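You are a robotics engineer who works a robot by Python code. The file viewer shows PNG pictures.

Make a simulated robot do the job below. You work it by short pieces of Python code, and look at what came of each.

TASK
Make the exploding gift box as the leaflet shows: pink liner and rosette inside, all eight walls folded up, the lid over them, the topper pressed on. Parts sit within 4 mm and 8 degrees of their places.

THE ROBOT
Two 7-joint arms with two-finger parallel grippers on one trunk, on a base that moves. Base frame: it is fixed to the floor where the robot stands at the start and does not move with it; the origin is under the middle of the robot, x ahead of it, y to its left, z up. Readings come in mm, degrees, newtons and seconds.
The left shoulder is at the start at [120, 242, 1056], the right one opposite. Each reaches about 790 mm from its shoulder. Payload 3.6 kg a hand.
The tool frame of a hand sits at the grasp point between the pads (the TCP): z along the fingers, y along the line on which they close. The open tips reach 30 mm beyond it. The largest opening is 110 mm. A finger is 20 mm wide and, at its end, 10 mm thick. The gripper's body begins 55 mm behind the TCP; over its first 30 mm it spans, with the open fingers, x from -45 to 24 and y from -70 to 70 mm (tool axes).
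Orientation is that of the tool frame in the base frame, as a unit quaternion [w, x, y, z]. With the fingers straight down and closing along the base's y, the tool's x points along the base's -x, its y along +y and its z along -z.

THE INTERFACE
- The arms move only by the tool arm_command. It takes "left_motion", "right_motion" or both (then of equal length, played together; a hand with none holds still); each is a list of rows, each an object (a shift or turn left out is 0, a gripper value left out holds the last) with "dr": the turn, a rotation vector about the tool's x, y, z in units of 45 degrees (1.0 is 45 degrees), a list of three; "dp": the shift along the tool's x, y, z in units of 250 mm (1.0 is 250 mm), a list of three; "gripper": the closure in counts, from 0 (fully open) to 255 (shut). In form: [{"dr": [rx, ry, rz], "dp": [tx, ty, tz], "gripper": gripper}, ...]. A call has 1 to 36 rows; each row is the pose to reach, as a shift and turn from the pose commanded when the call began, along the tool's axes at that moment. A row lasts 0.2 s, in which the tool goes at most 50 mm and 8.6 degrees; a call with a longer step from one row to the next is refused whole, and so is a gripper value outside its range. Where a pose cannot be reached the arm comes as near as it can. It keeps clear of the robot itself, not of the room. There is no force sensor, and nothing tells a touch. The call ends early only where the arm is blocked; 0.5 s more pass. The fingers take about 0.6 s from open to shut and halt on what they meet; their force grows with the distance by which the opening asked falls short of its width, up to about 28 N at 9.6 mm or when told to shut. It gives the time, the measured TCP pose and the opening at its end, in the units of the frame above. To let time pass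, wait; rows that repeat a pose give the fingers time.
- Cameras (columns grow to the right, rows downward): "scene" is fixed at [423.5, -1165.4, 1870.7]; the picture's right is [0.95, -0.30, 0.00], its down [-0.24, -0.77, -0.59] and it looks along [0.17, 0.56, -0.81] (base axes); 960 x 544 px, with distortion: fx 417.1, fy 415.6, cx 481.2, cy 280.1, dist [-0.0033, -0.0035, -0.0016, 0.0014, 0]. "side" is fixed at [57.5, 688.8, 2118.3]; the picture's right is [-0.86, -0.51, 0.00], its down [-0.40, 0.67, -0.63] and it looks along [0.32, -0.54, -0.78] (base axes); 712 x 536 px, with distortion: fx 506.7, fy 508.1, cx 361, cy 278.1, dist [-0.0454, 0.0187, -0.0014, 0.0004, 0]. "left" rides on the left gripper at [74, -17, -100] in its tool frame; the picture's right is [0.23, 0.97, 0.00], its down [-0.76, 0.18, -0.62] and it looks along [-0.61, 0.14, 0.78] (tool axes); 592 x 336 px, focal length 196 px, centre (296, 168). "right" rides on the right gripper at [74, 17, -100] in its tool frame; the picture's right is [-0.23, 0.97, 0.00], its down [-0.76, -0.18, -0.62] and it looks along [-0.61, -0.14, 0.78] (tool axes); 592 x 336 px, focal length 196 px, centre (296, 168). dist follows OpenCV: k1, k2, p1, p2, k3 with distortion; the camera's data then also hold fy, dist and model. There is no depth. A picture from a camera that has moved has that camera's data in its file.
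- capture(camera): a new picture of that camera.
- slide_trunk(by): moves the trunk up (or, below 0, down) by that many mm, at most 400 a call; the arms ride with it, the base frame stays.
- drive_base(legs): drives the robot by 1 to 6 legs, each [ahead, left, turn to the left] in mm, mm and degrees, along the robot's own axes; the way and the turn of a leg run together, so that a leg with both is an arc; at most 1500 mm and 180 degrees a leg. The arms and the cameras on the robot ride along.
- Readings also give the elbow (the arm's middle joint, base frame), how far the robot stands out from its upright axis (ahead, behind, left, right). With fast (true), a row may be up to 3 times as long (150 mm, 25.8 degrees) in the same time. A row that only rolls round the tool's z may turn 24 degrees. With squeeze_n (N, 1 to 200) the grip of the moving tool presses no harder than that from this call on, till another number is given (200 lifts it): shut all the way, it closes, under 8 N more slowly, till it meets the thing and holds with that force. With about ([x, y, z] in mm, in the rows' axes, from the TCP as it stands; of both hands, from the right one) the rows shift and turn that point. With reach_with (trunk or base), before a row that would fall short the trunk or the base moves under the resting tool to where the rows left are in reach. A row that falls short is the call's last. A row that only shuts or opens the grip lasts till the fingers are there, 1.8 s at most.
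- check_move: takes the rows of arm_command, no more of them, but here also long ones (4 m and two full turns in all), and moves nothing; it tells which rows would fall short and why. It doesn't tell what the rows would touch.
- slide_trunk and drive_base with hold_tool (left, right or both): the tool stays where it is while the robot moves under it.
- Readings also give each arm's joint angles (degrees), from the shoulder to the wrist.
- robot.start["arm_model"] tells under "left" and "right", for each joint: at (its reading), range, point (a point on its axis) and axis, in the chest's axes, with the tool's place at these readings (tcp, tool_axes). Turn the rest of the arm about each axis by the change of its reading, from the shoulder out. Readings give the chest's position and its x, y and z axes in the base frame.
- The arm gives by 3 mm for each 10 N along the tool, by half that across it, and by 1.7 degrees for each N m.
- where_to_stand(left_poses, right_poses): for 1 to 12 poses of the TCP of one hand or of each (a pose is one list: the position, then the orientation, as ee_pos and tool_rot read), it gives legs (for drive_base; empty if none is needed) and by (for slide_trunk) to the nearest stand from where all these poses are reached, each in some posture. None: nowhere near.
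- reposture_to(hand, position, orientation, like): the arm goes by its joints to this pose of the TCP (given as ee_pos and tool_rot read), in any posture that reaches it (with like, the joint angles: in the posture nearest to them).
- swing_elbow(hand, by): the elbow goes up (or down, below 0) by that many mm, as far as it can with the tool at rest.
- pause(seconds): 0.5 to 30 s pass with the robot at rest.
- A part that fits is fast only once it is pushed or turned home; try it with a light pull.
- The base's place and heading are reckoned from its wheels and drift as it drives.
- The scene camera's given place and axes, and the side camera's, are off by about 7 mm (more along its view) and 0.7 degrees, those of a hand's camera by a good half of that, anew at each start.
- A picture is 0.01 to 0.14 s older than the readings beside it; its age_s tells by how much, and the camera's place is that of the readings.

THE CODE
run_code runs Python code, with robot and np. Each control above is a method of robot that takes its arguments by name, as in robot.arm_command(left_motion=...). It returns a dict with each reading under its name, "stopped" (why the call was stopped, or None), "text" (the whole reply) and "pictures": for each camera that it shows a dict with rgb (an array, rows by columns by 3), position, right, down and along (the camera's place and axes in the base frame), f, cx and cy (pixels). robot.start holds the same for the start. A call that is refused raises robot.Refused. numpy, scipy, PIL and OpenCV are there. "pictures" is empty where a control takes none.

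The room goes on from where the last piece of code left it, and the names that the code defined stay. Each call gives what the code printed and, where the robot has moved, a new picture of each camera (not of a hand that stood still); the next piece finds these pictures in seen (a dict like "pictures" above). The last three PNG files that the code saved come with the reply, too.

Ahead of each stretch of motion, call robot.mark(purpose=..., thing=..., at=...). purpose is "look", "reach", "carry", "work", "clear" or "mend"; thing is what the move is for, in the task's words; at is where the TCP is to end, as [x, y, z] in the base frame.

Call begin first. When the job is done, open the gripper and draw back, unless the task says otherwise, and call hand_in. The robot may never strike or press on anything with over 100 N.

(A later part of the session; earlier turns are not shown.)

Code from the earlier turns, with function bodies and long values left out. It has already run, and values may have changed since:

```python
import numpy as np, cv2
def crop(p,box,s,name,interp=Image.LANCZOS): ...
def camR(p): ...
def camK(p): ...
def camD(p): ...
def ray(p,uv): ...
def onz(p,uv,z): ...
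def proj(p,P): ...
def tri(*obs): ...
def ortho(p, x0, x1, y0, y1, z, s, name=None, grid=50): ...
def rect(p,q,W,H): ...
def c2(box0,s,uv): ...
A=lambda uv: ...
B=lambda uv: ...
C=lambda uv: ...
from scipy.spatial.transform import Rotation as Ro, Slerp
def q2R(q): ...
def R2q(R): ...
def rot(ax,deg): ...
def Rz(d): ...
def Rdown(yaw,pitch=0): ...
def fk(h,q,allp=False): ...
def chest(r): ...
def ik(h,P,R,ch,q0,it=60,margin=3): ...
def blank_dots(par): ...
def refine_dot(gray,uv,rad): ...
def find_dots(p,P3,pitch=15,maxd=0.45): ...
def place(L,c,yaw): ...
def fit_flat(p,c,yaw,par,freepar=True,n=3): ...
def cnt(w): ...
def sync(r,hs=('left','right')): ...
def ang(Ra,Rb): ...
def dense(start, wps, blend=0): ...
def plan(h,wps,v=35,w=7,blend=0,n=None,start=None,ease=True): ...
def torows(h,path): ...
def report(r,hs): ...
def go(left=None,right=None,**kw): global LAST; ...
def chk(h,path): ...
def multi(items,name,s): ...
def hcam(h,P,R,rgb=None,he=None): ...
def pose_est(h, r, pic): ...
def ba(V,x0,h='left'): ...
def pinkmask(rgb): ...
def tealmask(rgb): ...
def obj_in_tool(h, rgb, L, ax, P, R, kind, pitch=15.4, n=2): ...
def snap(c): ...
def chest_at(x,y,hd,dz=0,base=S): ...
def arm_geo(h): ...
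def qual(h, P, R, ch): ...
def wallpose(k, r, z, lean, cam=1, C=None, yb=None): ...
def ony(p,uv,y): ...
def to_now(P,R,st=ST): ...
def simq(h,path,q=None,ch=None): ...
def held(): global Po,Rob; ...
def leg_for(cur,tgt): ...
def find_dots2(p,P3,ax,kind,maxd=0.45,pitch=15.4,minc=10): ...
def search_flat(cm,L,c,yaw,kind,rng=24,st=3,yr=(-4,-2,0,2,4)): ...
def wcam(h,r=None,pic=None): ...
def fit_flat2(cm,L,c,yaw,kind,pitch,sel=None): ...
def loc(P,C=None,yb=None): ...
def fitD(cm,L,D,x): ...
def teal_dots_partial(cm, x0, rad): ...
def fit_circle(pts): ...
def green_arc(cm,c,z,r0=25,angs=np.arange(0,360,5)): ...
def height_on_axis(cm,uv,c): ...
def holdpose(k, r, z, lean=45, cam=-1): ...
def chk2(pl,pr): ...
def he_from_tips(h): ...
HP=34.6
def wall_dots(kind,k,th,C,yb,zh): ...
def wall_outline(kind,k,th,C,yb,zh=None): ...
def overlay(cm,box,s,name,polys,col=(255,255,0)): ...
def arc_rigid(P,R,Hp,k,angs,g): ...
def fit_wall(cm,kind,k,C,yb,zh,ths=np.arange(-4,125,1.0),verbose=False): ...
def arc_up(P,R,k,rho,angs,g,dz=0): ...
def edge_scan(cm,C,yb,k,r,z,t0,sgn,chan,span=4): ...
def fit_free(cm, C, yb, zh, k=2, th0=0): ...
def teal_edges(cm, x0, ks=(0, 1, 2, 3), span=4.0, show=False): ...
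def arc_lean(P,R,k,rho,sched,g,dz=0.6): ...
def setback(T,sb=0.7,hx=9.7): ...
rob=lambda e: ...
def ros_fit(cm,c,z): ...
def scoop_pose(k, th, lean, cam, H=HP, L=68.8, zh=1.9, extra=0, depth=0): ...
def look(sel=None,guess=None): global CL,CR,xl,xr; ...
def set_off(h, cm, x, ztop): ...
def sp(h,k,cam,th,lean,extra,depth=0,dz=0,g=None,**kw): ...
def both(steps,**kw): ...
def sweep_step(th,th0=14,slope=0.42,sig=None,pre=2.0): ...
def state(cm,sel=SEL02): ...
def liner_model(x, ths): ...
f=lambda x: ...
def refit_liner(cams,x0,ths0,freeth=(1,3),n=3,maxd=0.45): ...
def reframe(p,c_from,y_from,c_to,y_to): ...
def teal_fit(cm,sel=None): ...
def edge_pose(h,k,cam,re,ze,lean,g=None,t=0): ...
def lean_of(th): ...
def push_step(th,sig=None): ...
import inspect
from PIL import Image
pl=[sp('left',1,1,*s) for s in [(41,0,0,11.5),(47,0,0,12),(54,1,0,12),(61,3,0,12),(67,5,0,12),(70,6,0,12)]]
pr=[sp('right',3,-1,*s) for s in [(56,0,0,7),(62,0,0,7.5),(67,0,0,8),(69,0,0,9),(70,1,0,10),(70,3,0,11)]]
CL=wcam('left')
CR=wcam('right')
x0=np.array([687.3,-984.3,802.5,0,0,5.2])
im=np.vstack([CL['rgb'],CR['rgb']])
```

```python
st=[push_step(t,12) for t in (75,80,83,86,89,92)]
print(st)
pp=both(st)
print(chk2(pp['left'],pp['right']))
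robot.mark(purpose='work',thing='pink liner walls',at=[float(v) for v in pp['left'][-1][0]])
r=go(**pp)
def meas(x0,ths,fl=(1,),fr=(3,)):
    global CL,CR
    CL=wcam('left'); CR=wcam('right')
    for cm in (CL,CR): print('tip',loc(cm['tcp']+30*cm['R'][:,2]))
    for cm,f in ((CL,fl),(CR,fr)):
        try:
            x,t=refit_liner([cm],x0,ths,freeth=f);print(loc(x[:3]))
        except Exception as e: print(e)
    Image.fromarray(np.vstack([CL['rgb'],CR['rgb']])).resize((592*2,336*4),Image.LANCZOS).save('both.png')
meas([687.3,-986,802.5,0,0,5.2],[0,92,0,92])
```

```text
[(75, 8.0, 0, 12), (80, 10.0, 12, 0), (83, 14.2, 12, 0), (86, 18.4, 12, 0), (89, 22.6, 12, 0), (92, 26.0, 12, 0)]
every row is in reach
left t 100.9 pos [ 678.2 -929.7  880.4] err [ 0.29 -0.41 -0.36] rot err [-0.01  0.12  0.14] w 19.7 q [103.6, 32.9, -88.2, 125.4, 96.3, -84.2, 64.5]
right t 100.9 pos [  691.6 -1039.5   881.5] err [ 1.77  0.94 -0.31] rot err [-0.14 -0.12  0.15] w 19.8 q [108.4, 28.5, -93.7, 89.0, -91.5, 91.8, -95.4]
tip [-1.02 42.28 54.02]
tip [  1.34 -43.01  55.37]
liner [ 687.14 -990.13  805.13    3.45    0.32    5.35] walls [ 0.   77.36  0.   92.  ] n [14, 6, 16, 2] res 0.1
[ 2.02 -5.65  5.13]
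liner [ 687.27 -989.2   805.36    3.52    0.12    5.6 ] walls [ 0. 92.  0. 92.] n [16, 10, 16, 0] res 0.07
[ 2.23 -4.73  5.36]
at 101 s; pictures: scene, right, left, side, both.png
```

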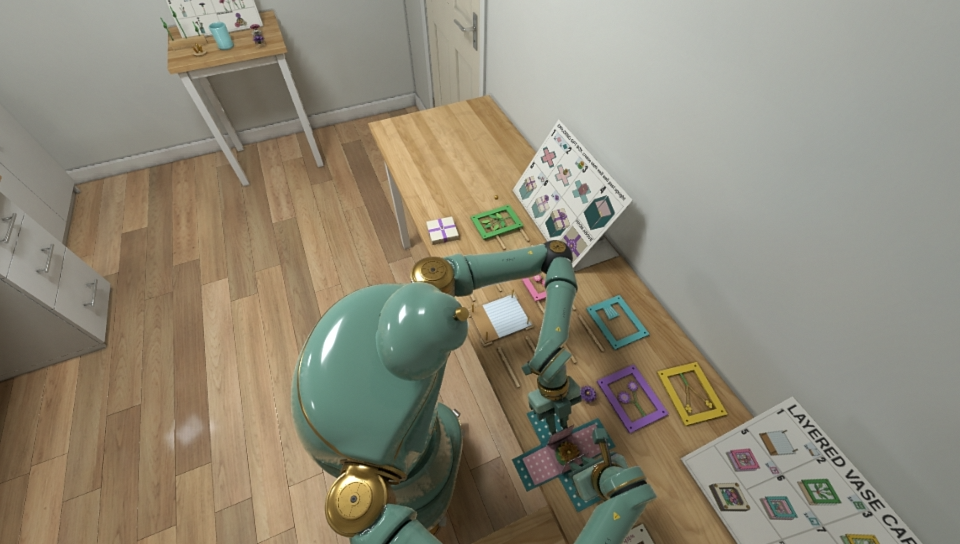

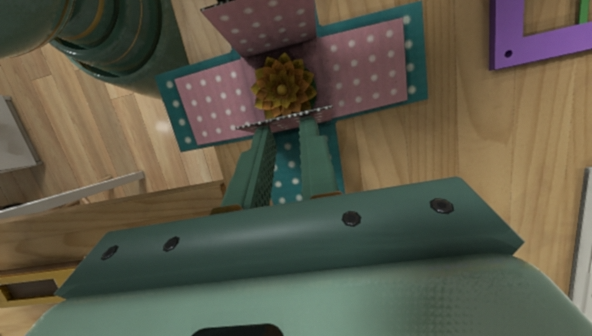

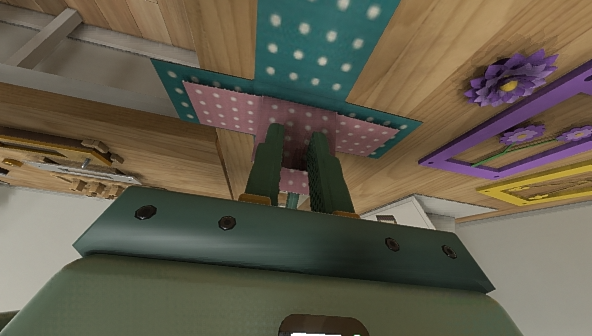

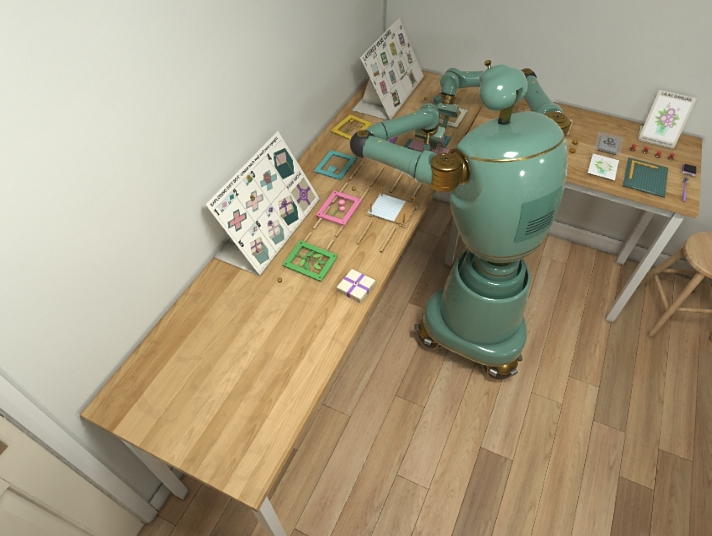

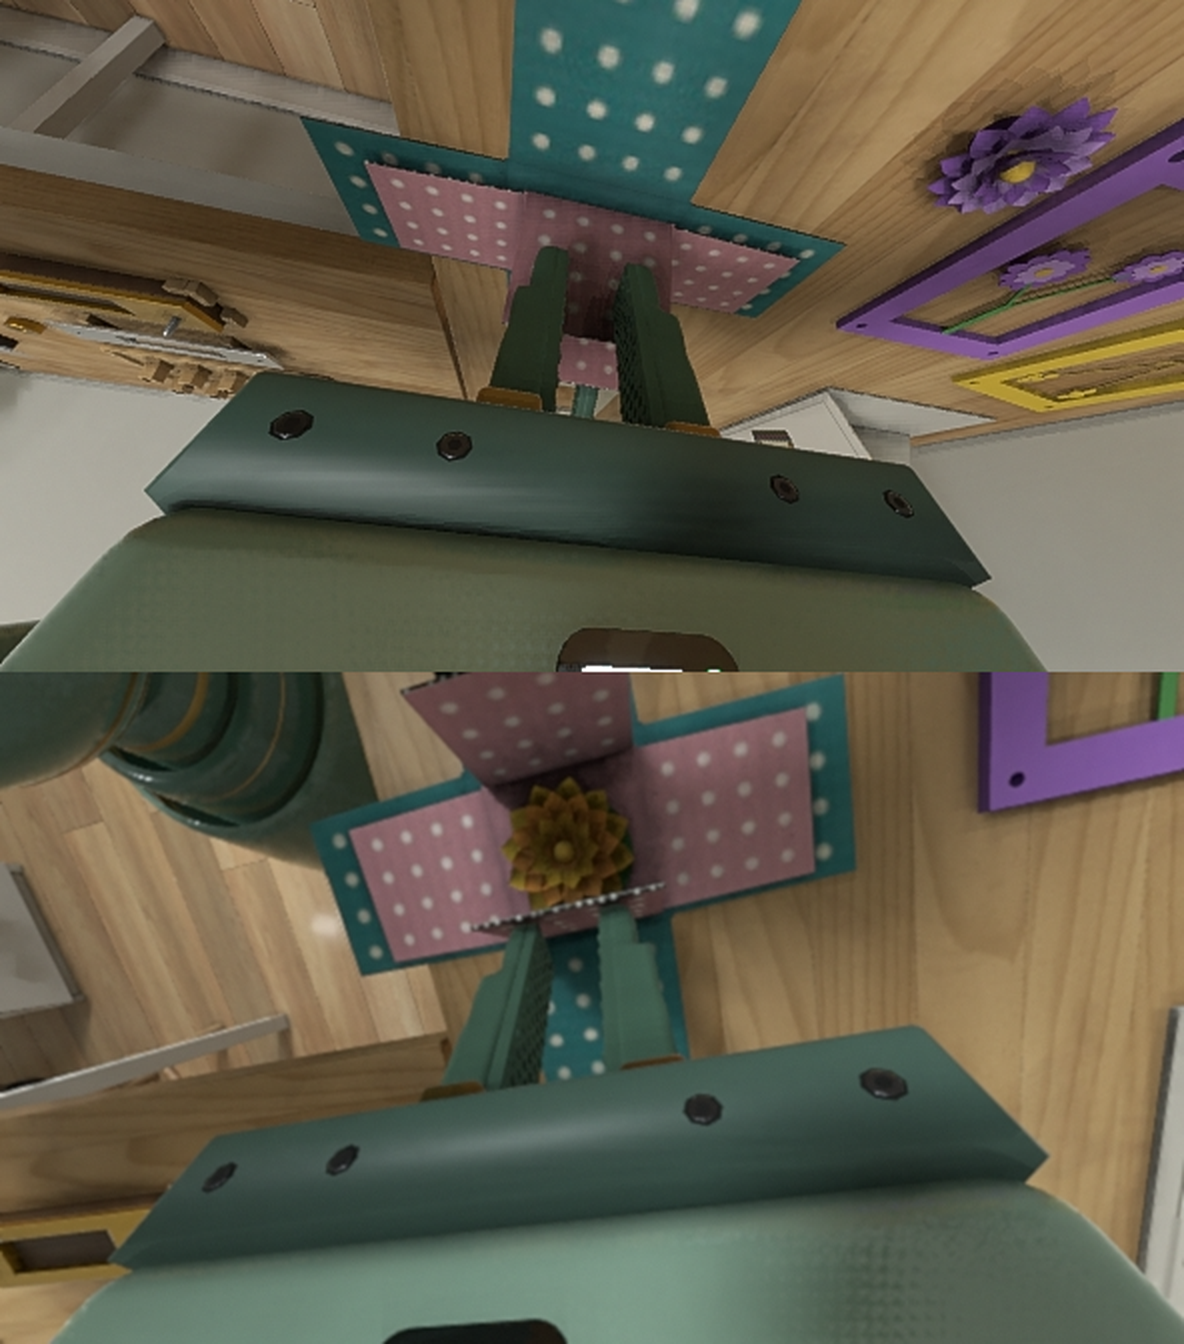

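```python
x,t=refit_liner([CR],[687.27,-989.2,805.3,3.5,0.1,5.5],[0,83,0,100],freeth=(1,));print(loc(x[:3]))
def liner_polys(x,ths,L=68.8):
    Rm=Ro.from_rotvec(np.radians([x[3],x[4],0])).as_matrix()@Rz(x[5]);out=[]
    for k in range(4):
        t=np.radians(ths[k]);d=np.array([np.cos(t),0,np.sin(t)])
        Ps=np.array([[HP,-33.85,-.62],np.array([HP,-31.9,-.62])+d*L,np.array([HP,31.9,-.62])+d*L,[HP,33.85,-.62]])
        out.append(Ps@Rz(90*k).T@Rm.T+x[:3])
    return out
ims=[overlay(CR,(190,0,370,150),6,'a.png',liner_polys(x,[0,t[1],0,100]))]
print(teal_fit(CL),teal_fit(CR))
overlay(CL,(220,70,380,220),6,'b.png',liner_polys(x,[0,t[1],0,100]));
```

```text
liner [ 687.43 -989.17  805.28    3.17    0.36    5.64] walls [  0.    83.08   0.   100.  ] n [16, 13, 16, 1] res 0.06
[ 2.4  -4.72  5.28]
(array([ 683.89, -987.4 ,  801.08,    5.6 ]), 14, 0.083) (array([ 684.28, -986.52,  801.48,    5.78]), 6, 0.09)
at 101 s; pictures: a.png, b.png
```

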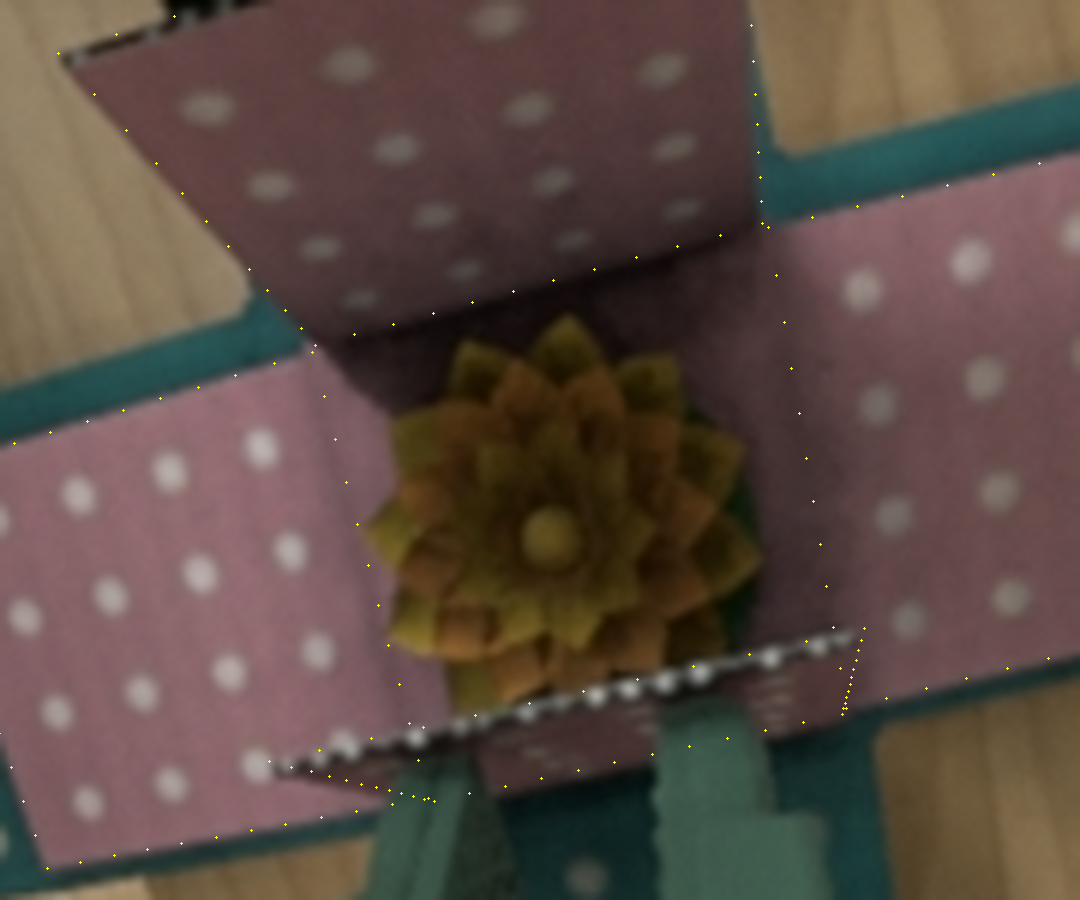

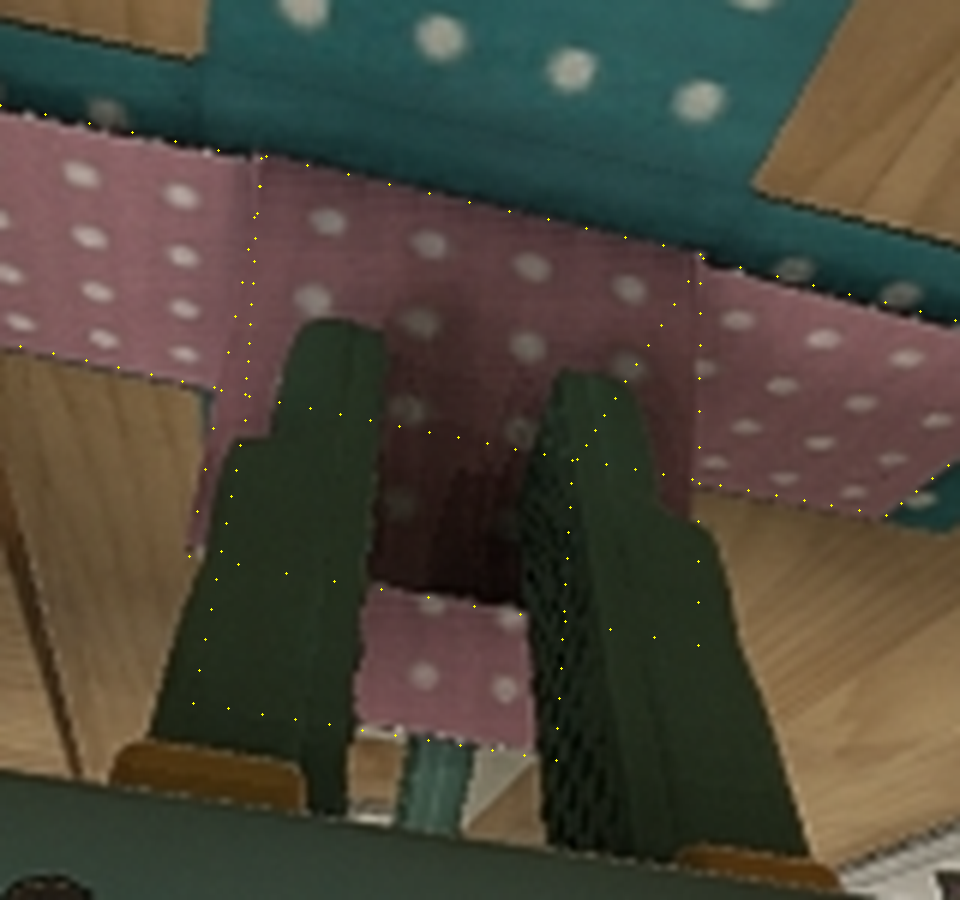

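```python
pl=[edge_pose('left',1,1,*s) for s in [(33.5,56.3,26),(33.3,54.5,26),(31.5,53.8,28),(28.5,53.2,31),(25,52.5,34),(21.7,51.6,37)]]
pr=[edge_pose('right',3,-1,*s) for s in [(35,54,26),(35,48,26),(34.3,43,27),(33.3,42,28),(32.5,42,29),(32,42,30)]]
print(chk2(pl,pr))
robot.mark(purpose='work',thing='pink liner walls',at=[float(v) for v in pl[-1][0]])
r=go(left=pl,right=pr)
meas([687.3,-986.7,802.8,0,0,5.4],[0,103,0,97],fl=(3,),fr=(1,))
print(teal_fit(CL),teal_fit(CR))
```

```text
every row is in reach
left t 102.5 pos [ 678.7 -937.2  868.7] err [ 0.08 -0.36 -0.39] rot err [ 0.28  0.02 -0.02] w 19.7 q [95.5, 36.5, -86.2, 129.4, 79.2, -76.5, 63.8]
right t 102.5 pos [  691.5 -1040.6   863.1] err [ 1.64  0.15 -0.44] rot err [-0.24 -0.02 -0.04] w 19.8 q [104.8, 29.2, -92.9, 87.5, -89.6, 90.0, -97.9]
tip [-1.32 29.83 45.2 ]
tip [  0.66 -41.33  37.35]
liner [ 687.37 -989.84  802.34   -2.14   -0.13    5.28] walls [  0.   103.     0.   100.68] n [14, 8, 16, 1] res 0.24
[ 2.27 -5.38  2.34]
liner [ 687.83 -989.53  803.1    -0.43   -0.05    5.52] walls [ 0.   99.84  0.   97.  ] n [16, 15, 15, 3] res 0.08
[ 2.76 -5.11  3.1 ]
(array([ 683.9 , -986.58,  800.81,    5.6 ]), 13, 0.058) (array([ 684.45, -986.47,  801.22,    5.65]), 7, 0.083)
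at 102 s; pictures: scene, right, left, side, both.png
```

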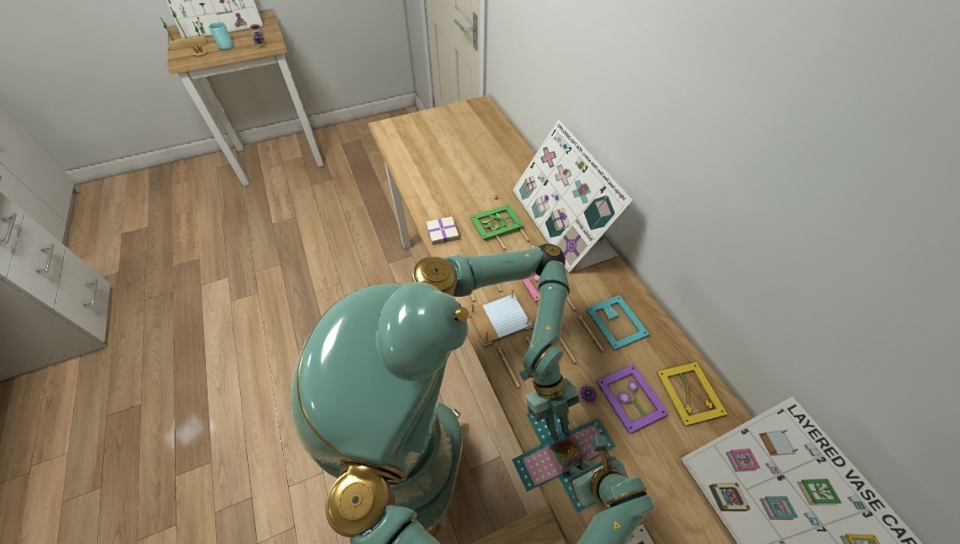

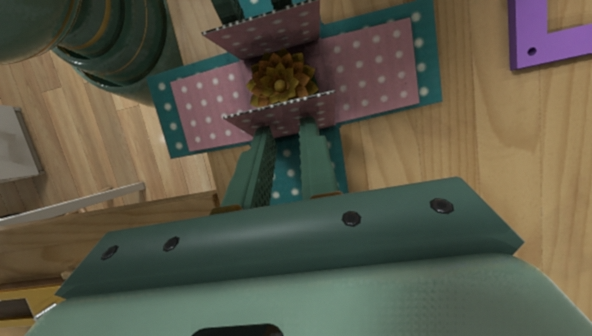

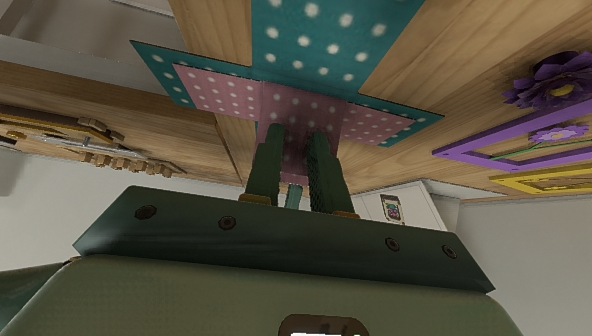

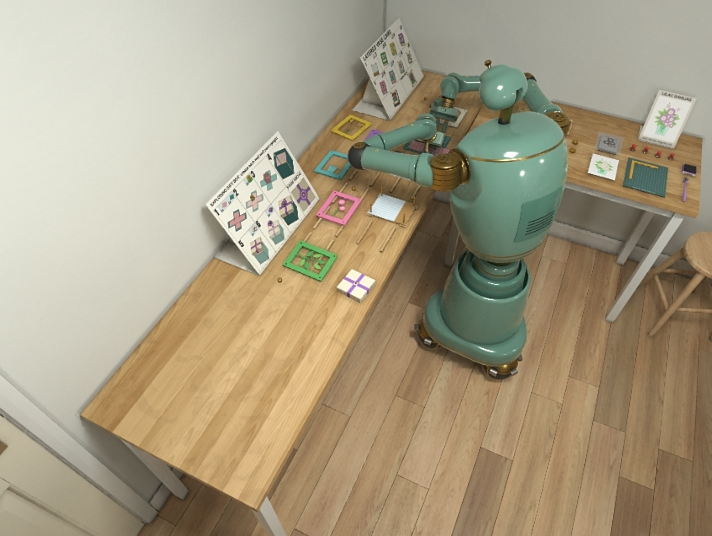

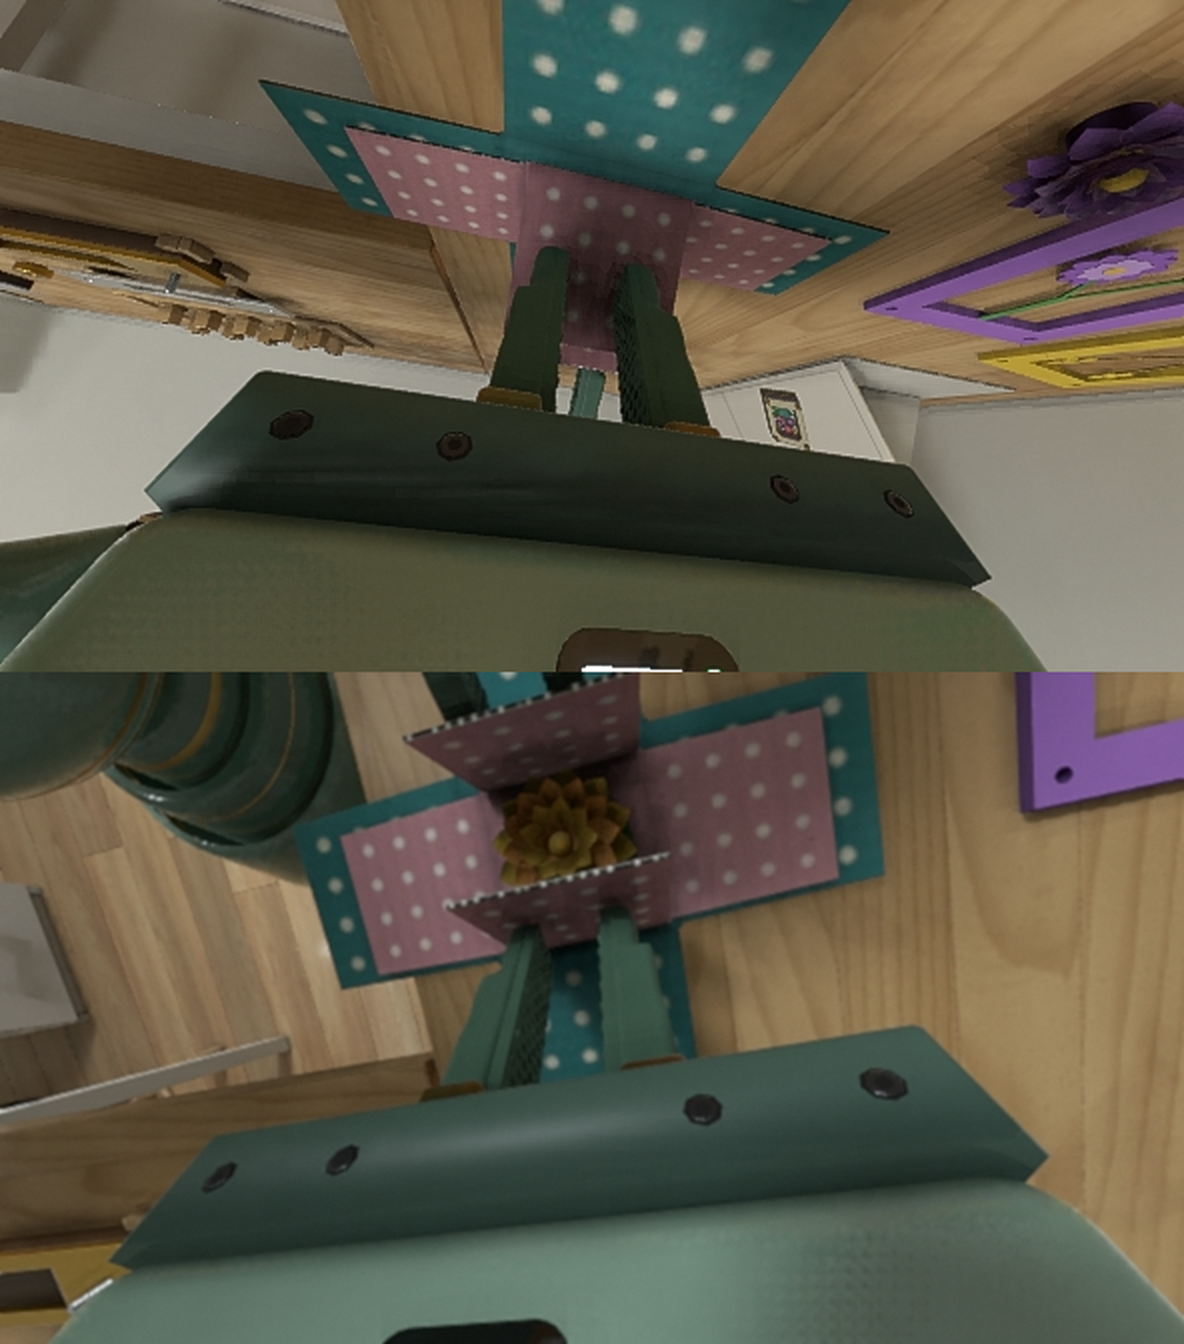

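```python
x,t=refit_liner([CR],[687.8,-989.5,803,0,0,5.5],[0,99.8,0,101],freeth=(1,));print(loc(x[:3]))
overlay(CR,(190,0,370,150),6,'a.png',liner_polys(x,[0,t[1],0,101]))
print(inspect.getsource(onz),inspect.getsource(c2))
for z in (826,829,832): print(z,loc(onz(CR,(279.3,85.0),z),x[:3],x[5]))
```

```text
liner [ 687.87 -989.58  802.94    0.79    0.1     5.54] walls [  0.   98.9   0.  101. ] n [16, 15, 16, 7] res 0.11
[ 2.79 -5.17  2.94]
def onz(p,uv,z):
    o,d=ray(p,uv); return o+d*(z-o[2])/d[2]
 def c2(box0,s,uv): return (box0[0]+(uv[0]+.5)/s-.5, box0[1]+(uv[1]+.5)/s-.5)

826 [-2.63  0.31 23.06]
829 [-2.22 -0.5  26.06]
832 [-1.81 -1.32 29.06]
at 102 s; pictures: a.png
```

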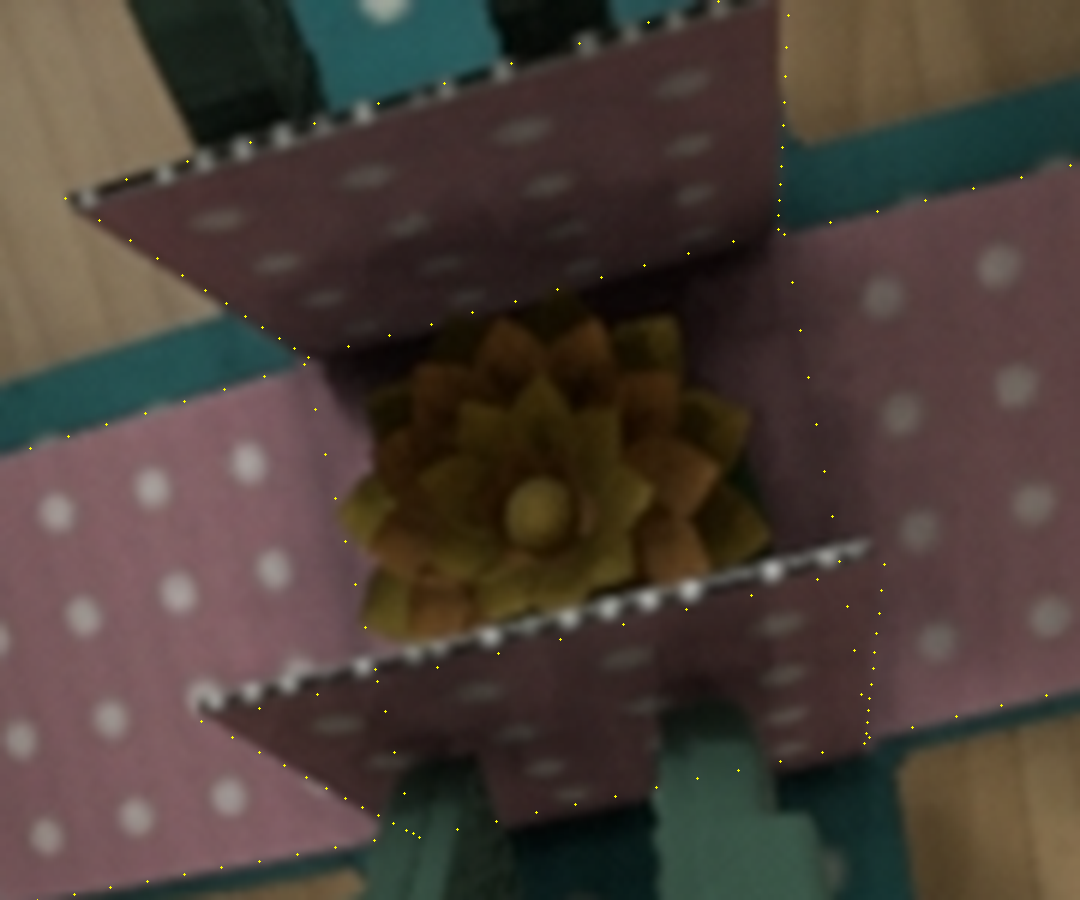

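```python
pl=[edge_pose('left',1,1,*s) for s in [(19.2,51,39),(19.2,51,39),(25,52,37),(32,53,34),(38,54,31),(42,55,29)]]
pr=[edge_pose('right',3,-1,*s) for s in [(32.5,42,30),(32.5,42,30),(33.5,42,30),(35.5,42,29),(37,42,28),(38,42,28)]]
print(chk2(pl,pr))
robot.mark(purpose='work',thing='pink liner walls',at=[float(v) for v in pl[-1][0]])
r=go(left=pl,right=pr)
meas([687.3,-987.5,802.8,0,0,5.4],[0,89,0,90],fl=(3,),fr=(1,))
print(teal_fit(CL),teal_fit(CR))
```

```text
every row is in reach
left t 104.3 pos [ 677.7 -919.1  876.3] err [0.73 0.29 0.4 ] rot err [-0.2   0.09  0.18] w 19.7 q [101.2, 36.1, -87.7, 129.1, 91.2, -82.2, 64.8]
right t 104.3 pos [  691.5 -1046.    863.3] err [ 1.14 -0.03 -1.05] rot err [ 0.35 -0.02  0.1 ] w 19.8 q [105.4, 29.3, -93.5, 87.7, -90.6, 90.2, -97.7]
tip [-0.94 51.14 50.78]
tip [  0.93 -47.14  36.92]
liner [ 687.58 -985.96  803.32   -0.03    0.16    5.22] walls [ 0.   89.    0.   91.72] n [14, 6, 16, 4] res 0.12
[ 2.85 -1.54  3.32]
liner [ 688.27 -986.43  803.44   -0.19    0.09    5.65] walls [ 0.   81.36  0.   90.  ] n [16, 6, 15, 0] res 0.08
[ 3.49 -2.07  3.44]
(array([ 684.06, -986.6 ,  801.48,    5.71]), 17, 0.069) (array([ 684.89, -987.23,  801.67,    5.71]), 7, 0.053)
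at 104 s; pictures: scene, right, left, side, both.png
```

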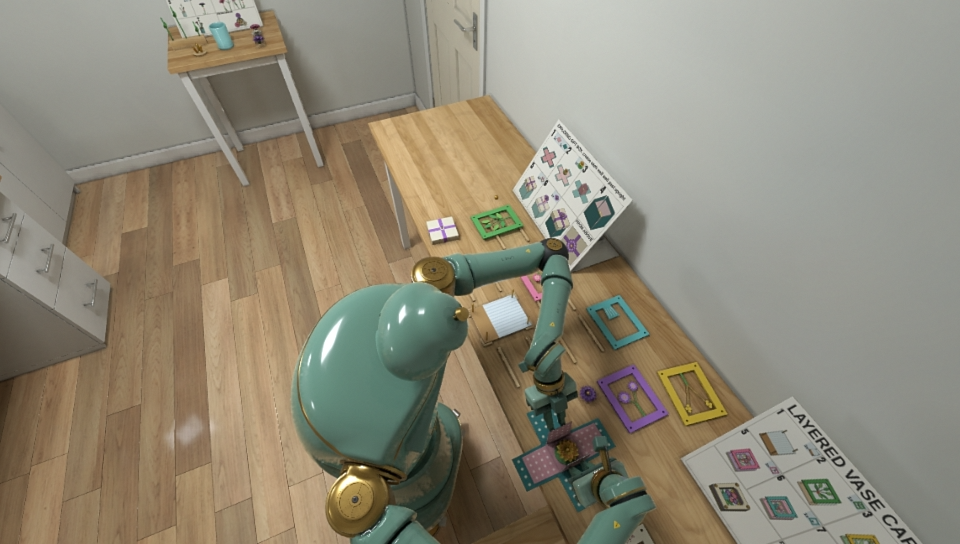

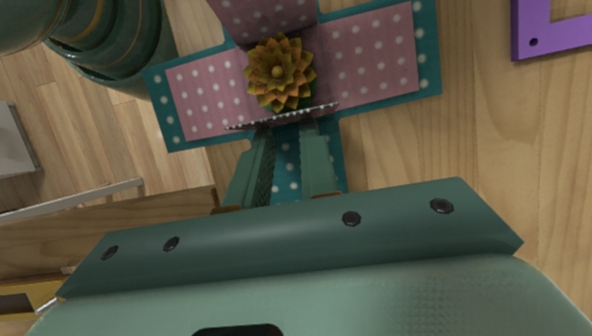

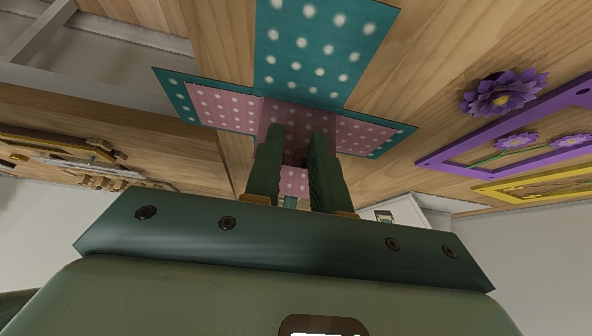

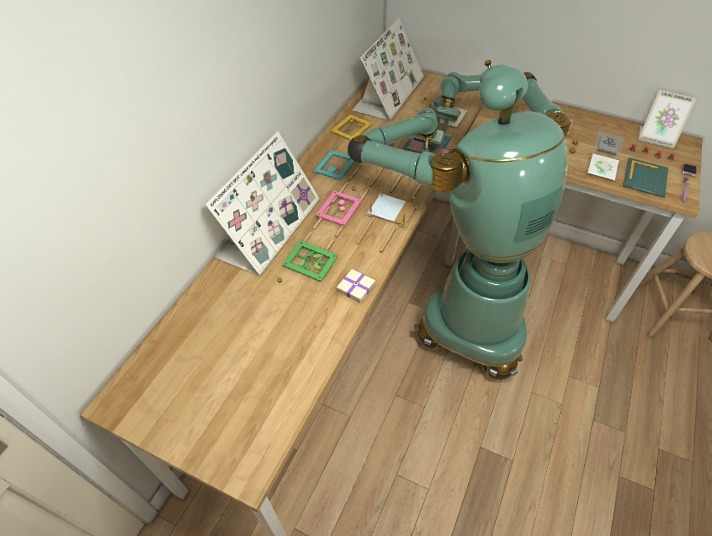

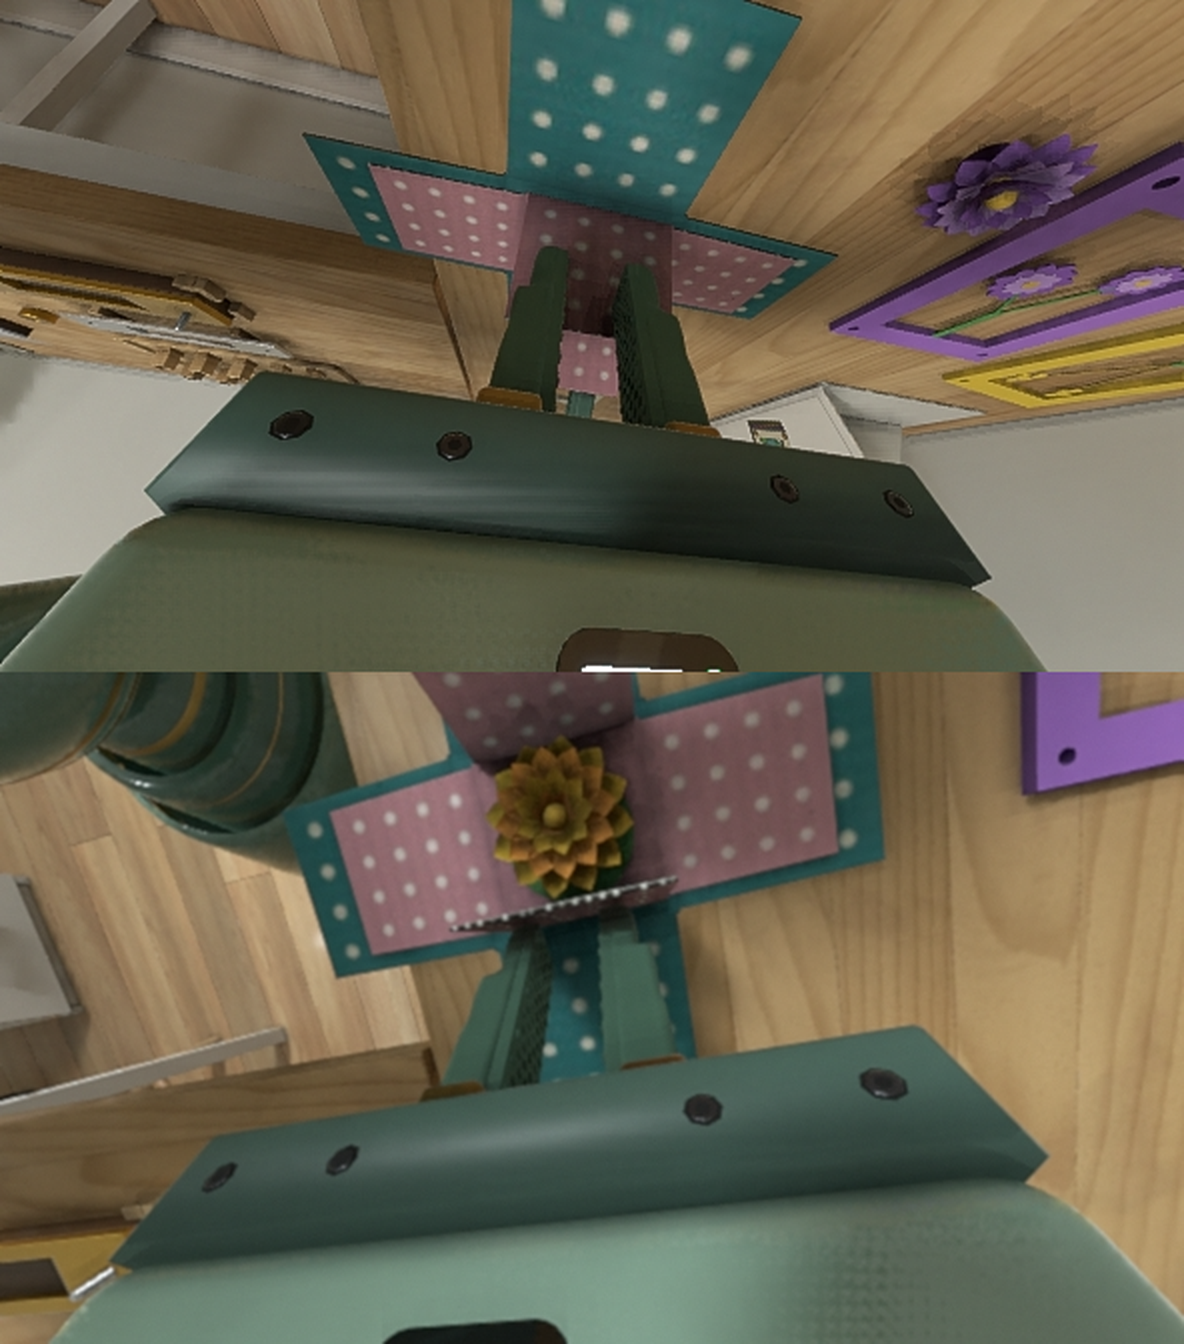

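```python
x,t=refit_liner([CR],[688.2,-986.4,803,0,0,5.6],[0,81,0,89],freeth=(1,));print(loc(x[:3]))
overlay(CR,(190,0,370,150),6,'a.png',liner_polys(x,[0,t[1],0,89]))
xl,tl=refit_liner([CL],[687.6,-986,803,0,0,5.3],[0,81,0,89],freeth=(3,));print(loc(xl[:3]))
overlay(CL,(220,70,380,220),6,'b.png',liner_polys(xl,[0,t[1],0,89]));
for z in (826,829,832): print(z,loc(onz(CR,(277.3,72.0),z),x[:3],x[5]))
```

```text
liner [ 688.27 -986.43  803.44   -0.19    0.09    5.65] walls [ 0.   81.36  0.   89.  ] n [16, 6, 15, 0] res 0.08
[ 3.49 -2.07  3.44]
liner [ 687.59 -985.95  803.32   -0.13    0.16    5.21] walls [ 0.   81.    0.   91.82] n [14, 6, 16, 4] res 0.11
[ 2.86 -1.52  3.32]
826 [-2.39 -0.2  22.56]
829 [-2.   -1.11 25.56]
832 [-1.61 -2.02 28.56]
at 104 s; pictures: a.png, b.png
```

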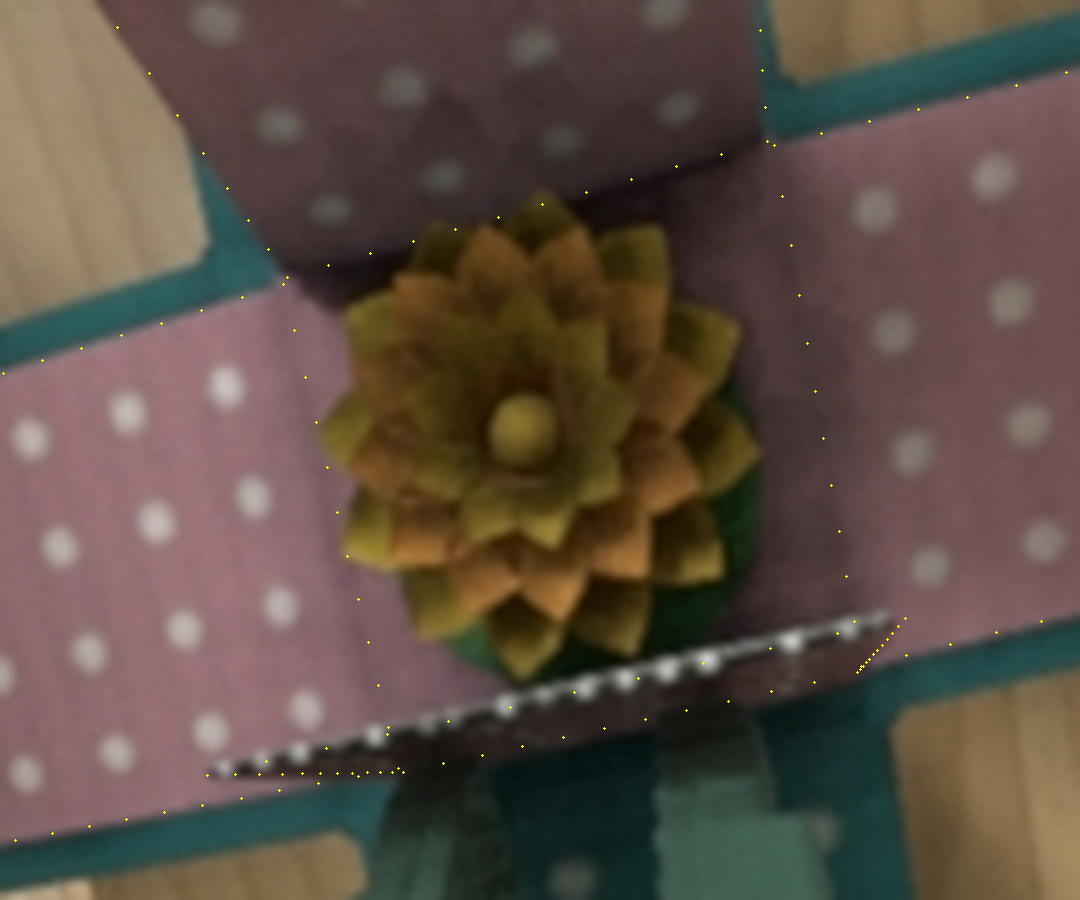

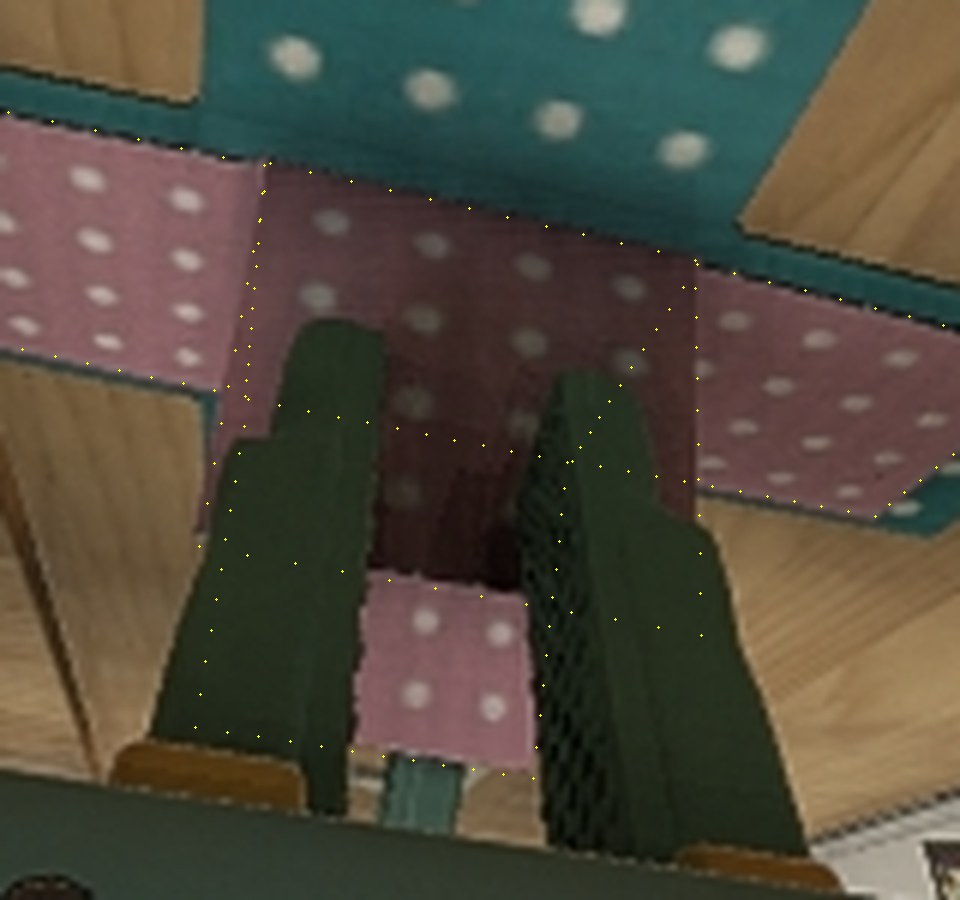

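```python
pl=[edge_pose('left',1,1,*s) for s in [(46,54,28),(51,52.5,27)]]
pr=[edge_pose('right',3,-1,*s) for s in [(44,45,28),(51,49,28)]]
robot.mark(purpose='work',thing='pink liner walls',at=[float(v) for v in pl[-1][0]])
r=go(left=pl,right=pr)
meas([687.8,-986.2,802.8,0,0,5.4],[0,79,0,80],fl=(3,),fr=(1,))
x,t=refit_liner([CR],[688.2,-986.4,803,0,0,5.6],[0,79,0,80],freeth=(1,3));print(loc(x[:3]))
overlay(CR,(190,0,370,150),6,'a.png',liner_polys(x,t))
xl,tl=refit_liner([CL],[687.6,-986,803,0,0,5.3],[0,79,0,80],freeth=(3,));print(loc(xl[:3]))
overlay(CL,(220,70,380,220),6,'b.png',liner_polys(xl,t));
```

```text
left t 105.1 pos [ 677.5 -911.4  874.7] err [ 1.3  -0.21  0.51] rot err [-0.19  0.12 -0.01] w 19.7 q [102.1, 36.5, -88.3, 129.6, 93.5, -83.4, 65.1]
right t 105.1 pos [  691.8 -1058.6   870.9] err [ 0.22  0.31 -0.45] rot err [ 0.27 -0.06 -0.07] w 19.8 q [106.4, 30.1, -93.6, 86.2, -90.1, 92.0, -100.4]
tip [-0.77 59.88 48.  ]
tip [ -0.24 -60.26  44.76]
liner [ 687.62 -986.16  802.67    0.29    0.05    5.25] walls [ 0.   79.    0.   75.05] n [13, 2, 16, 4] res 0.09
[ 2.87 -1.74  2.67]
liner [ 687.35 -986.13  803.8    -0.39   -0.01    5.54] walls [ 0.   72.23  0.   80.  ] n [14, 2, 16, 0] res 0.07
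[ 2.61 -1.68  3.8 ]
liner [ 687.35 -986.13  803.8    -0.39   -0.01    5.54] walls [ 0.   72.23  0.   80.  ] n [14, 2, 16, 0] res 0.07
[ 2.61 -1.68  3.8 ]
liner [ 687.62 -986.16  802.67    0.29    0.05    5.25] walls [ 0.   79.    0.   75.04] n [13, 2, 16, 4] res 0.09
[ 2.87 -1.74  2.67]
at 105 s; pictures: scene, right, left, side, both.png, a.png, b.png
```

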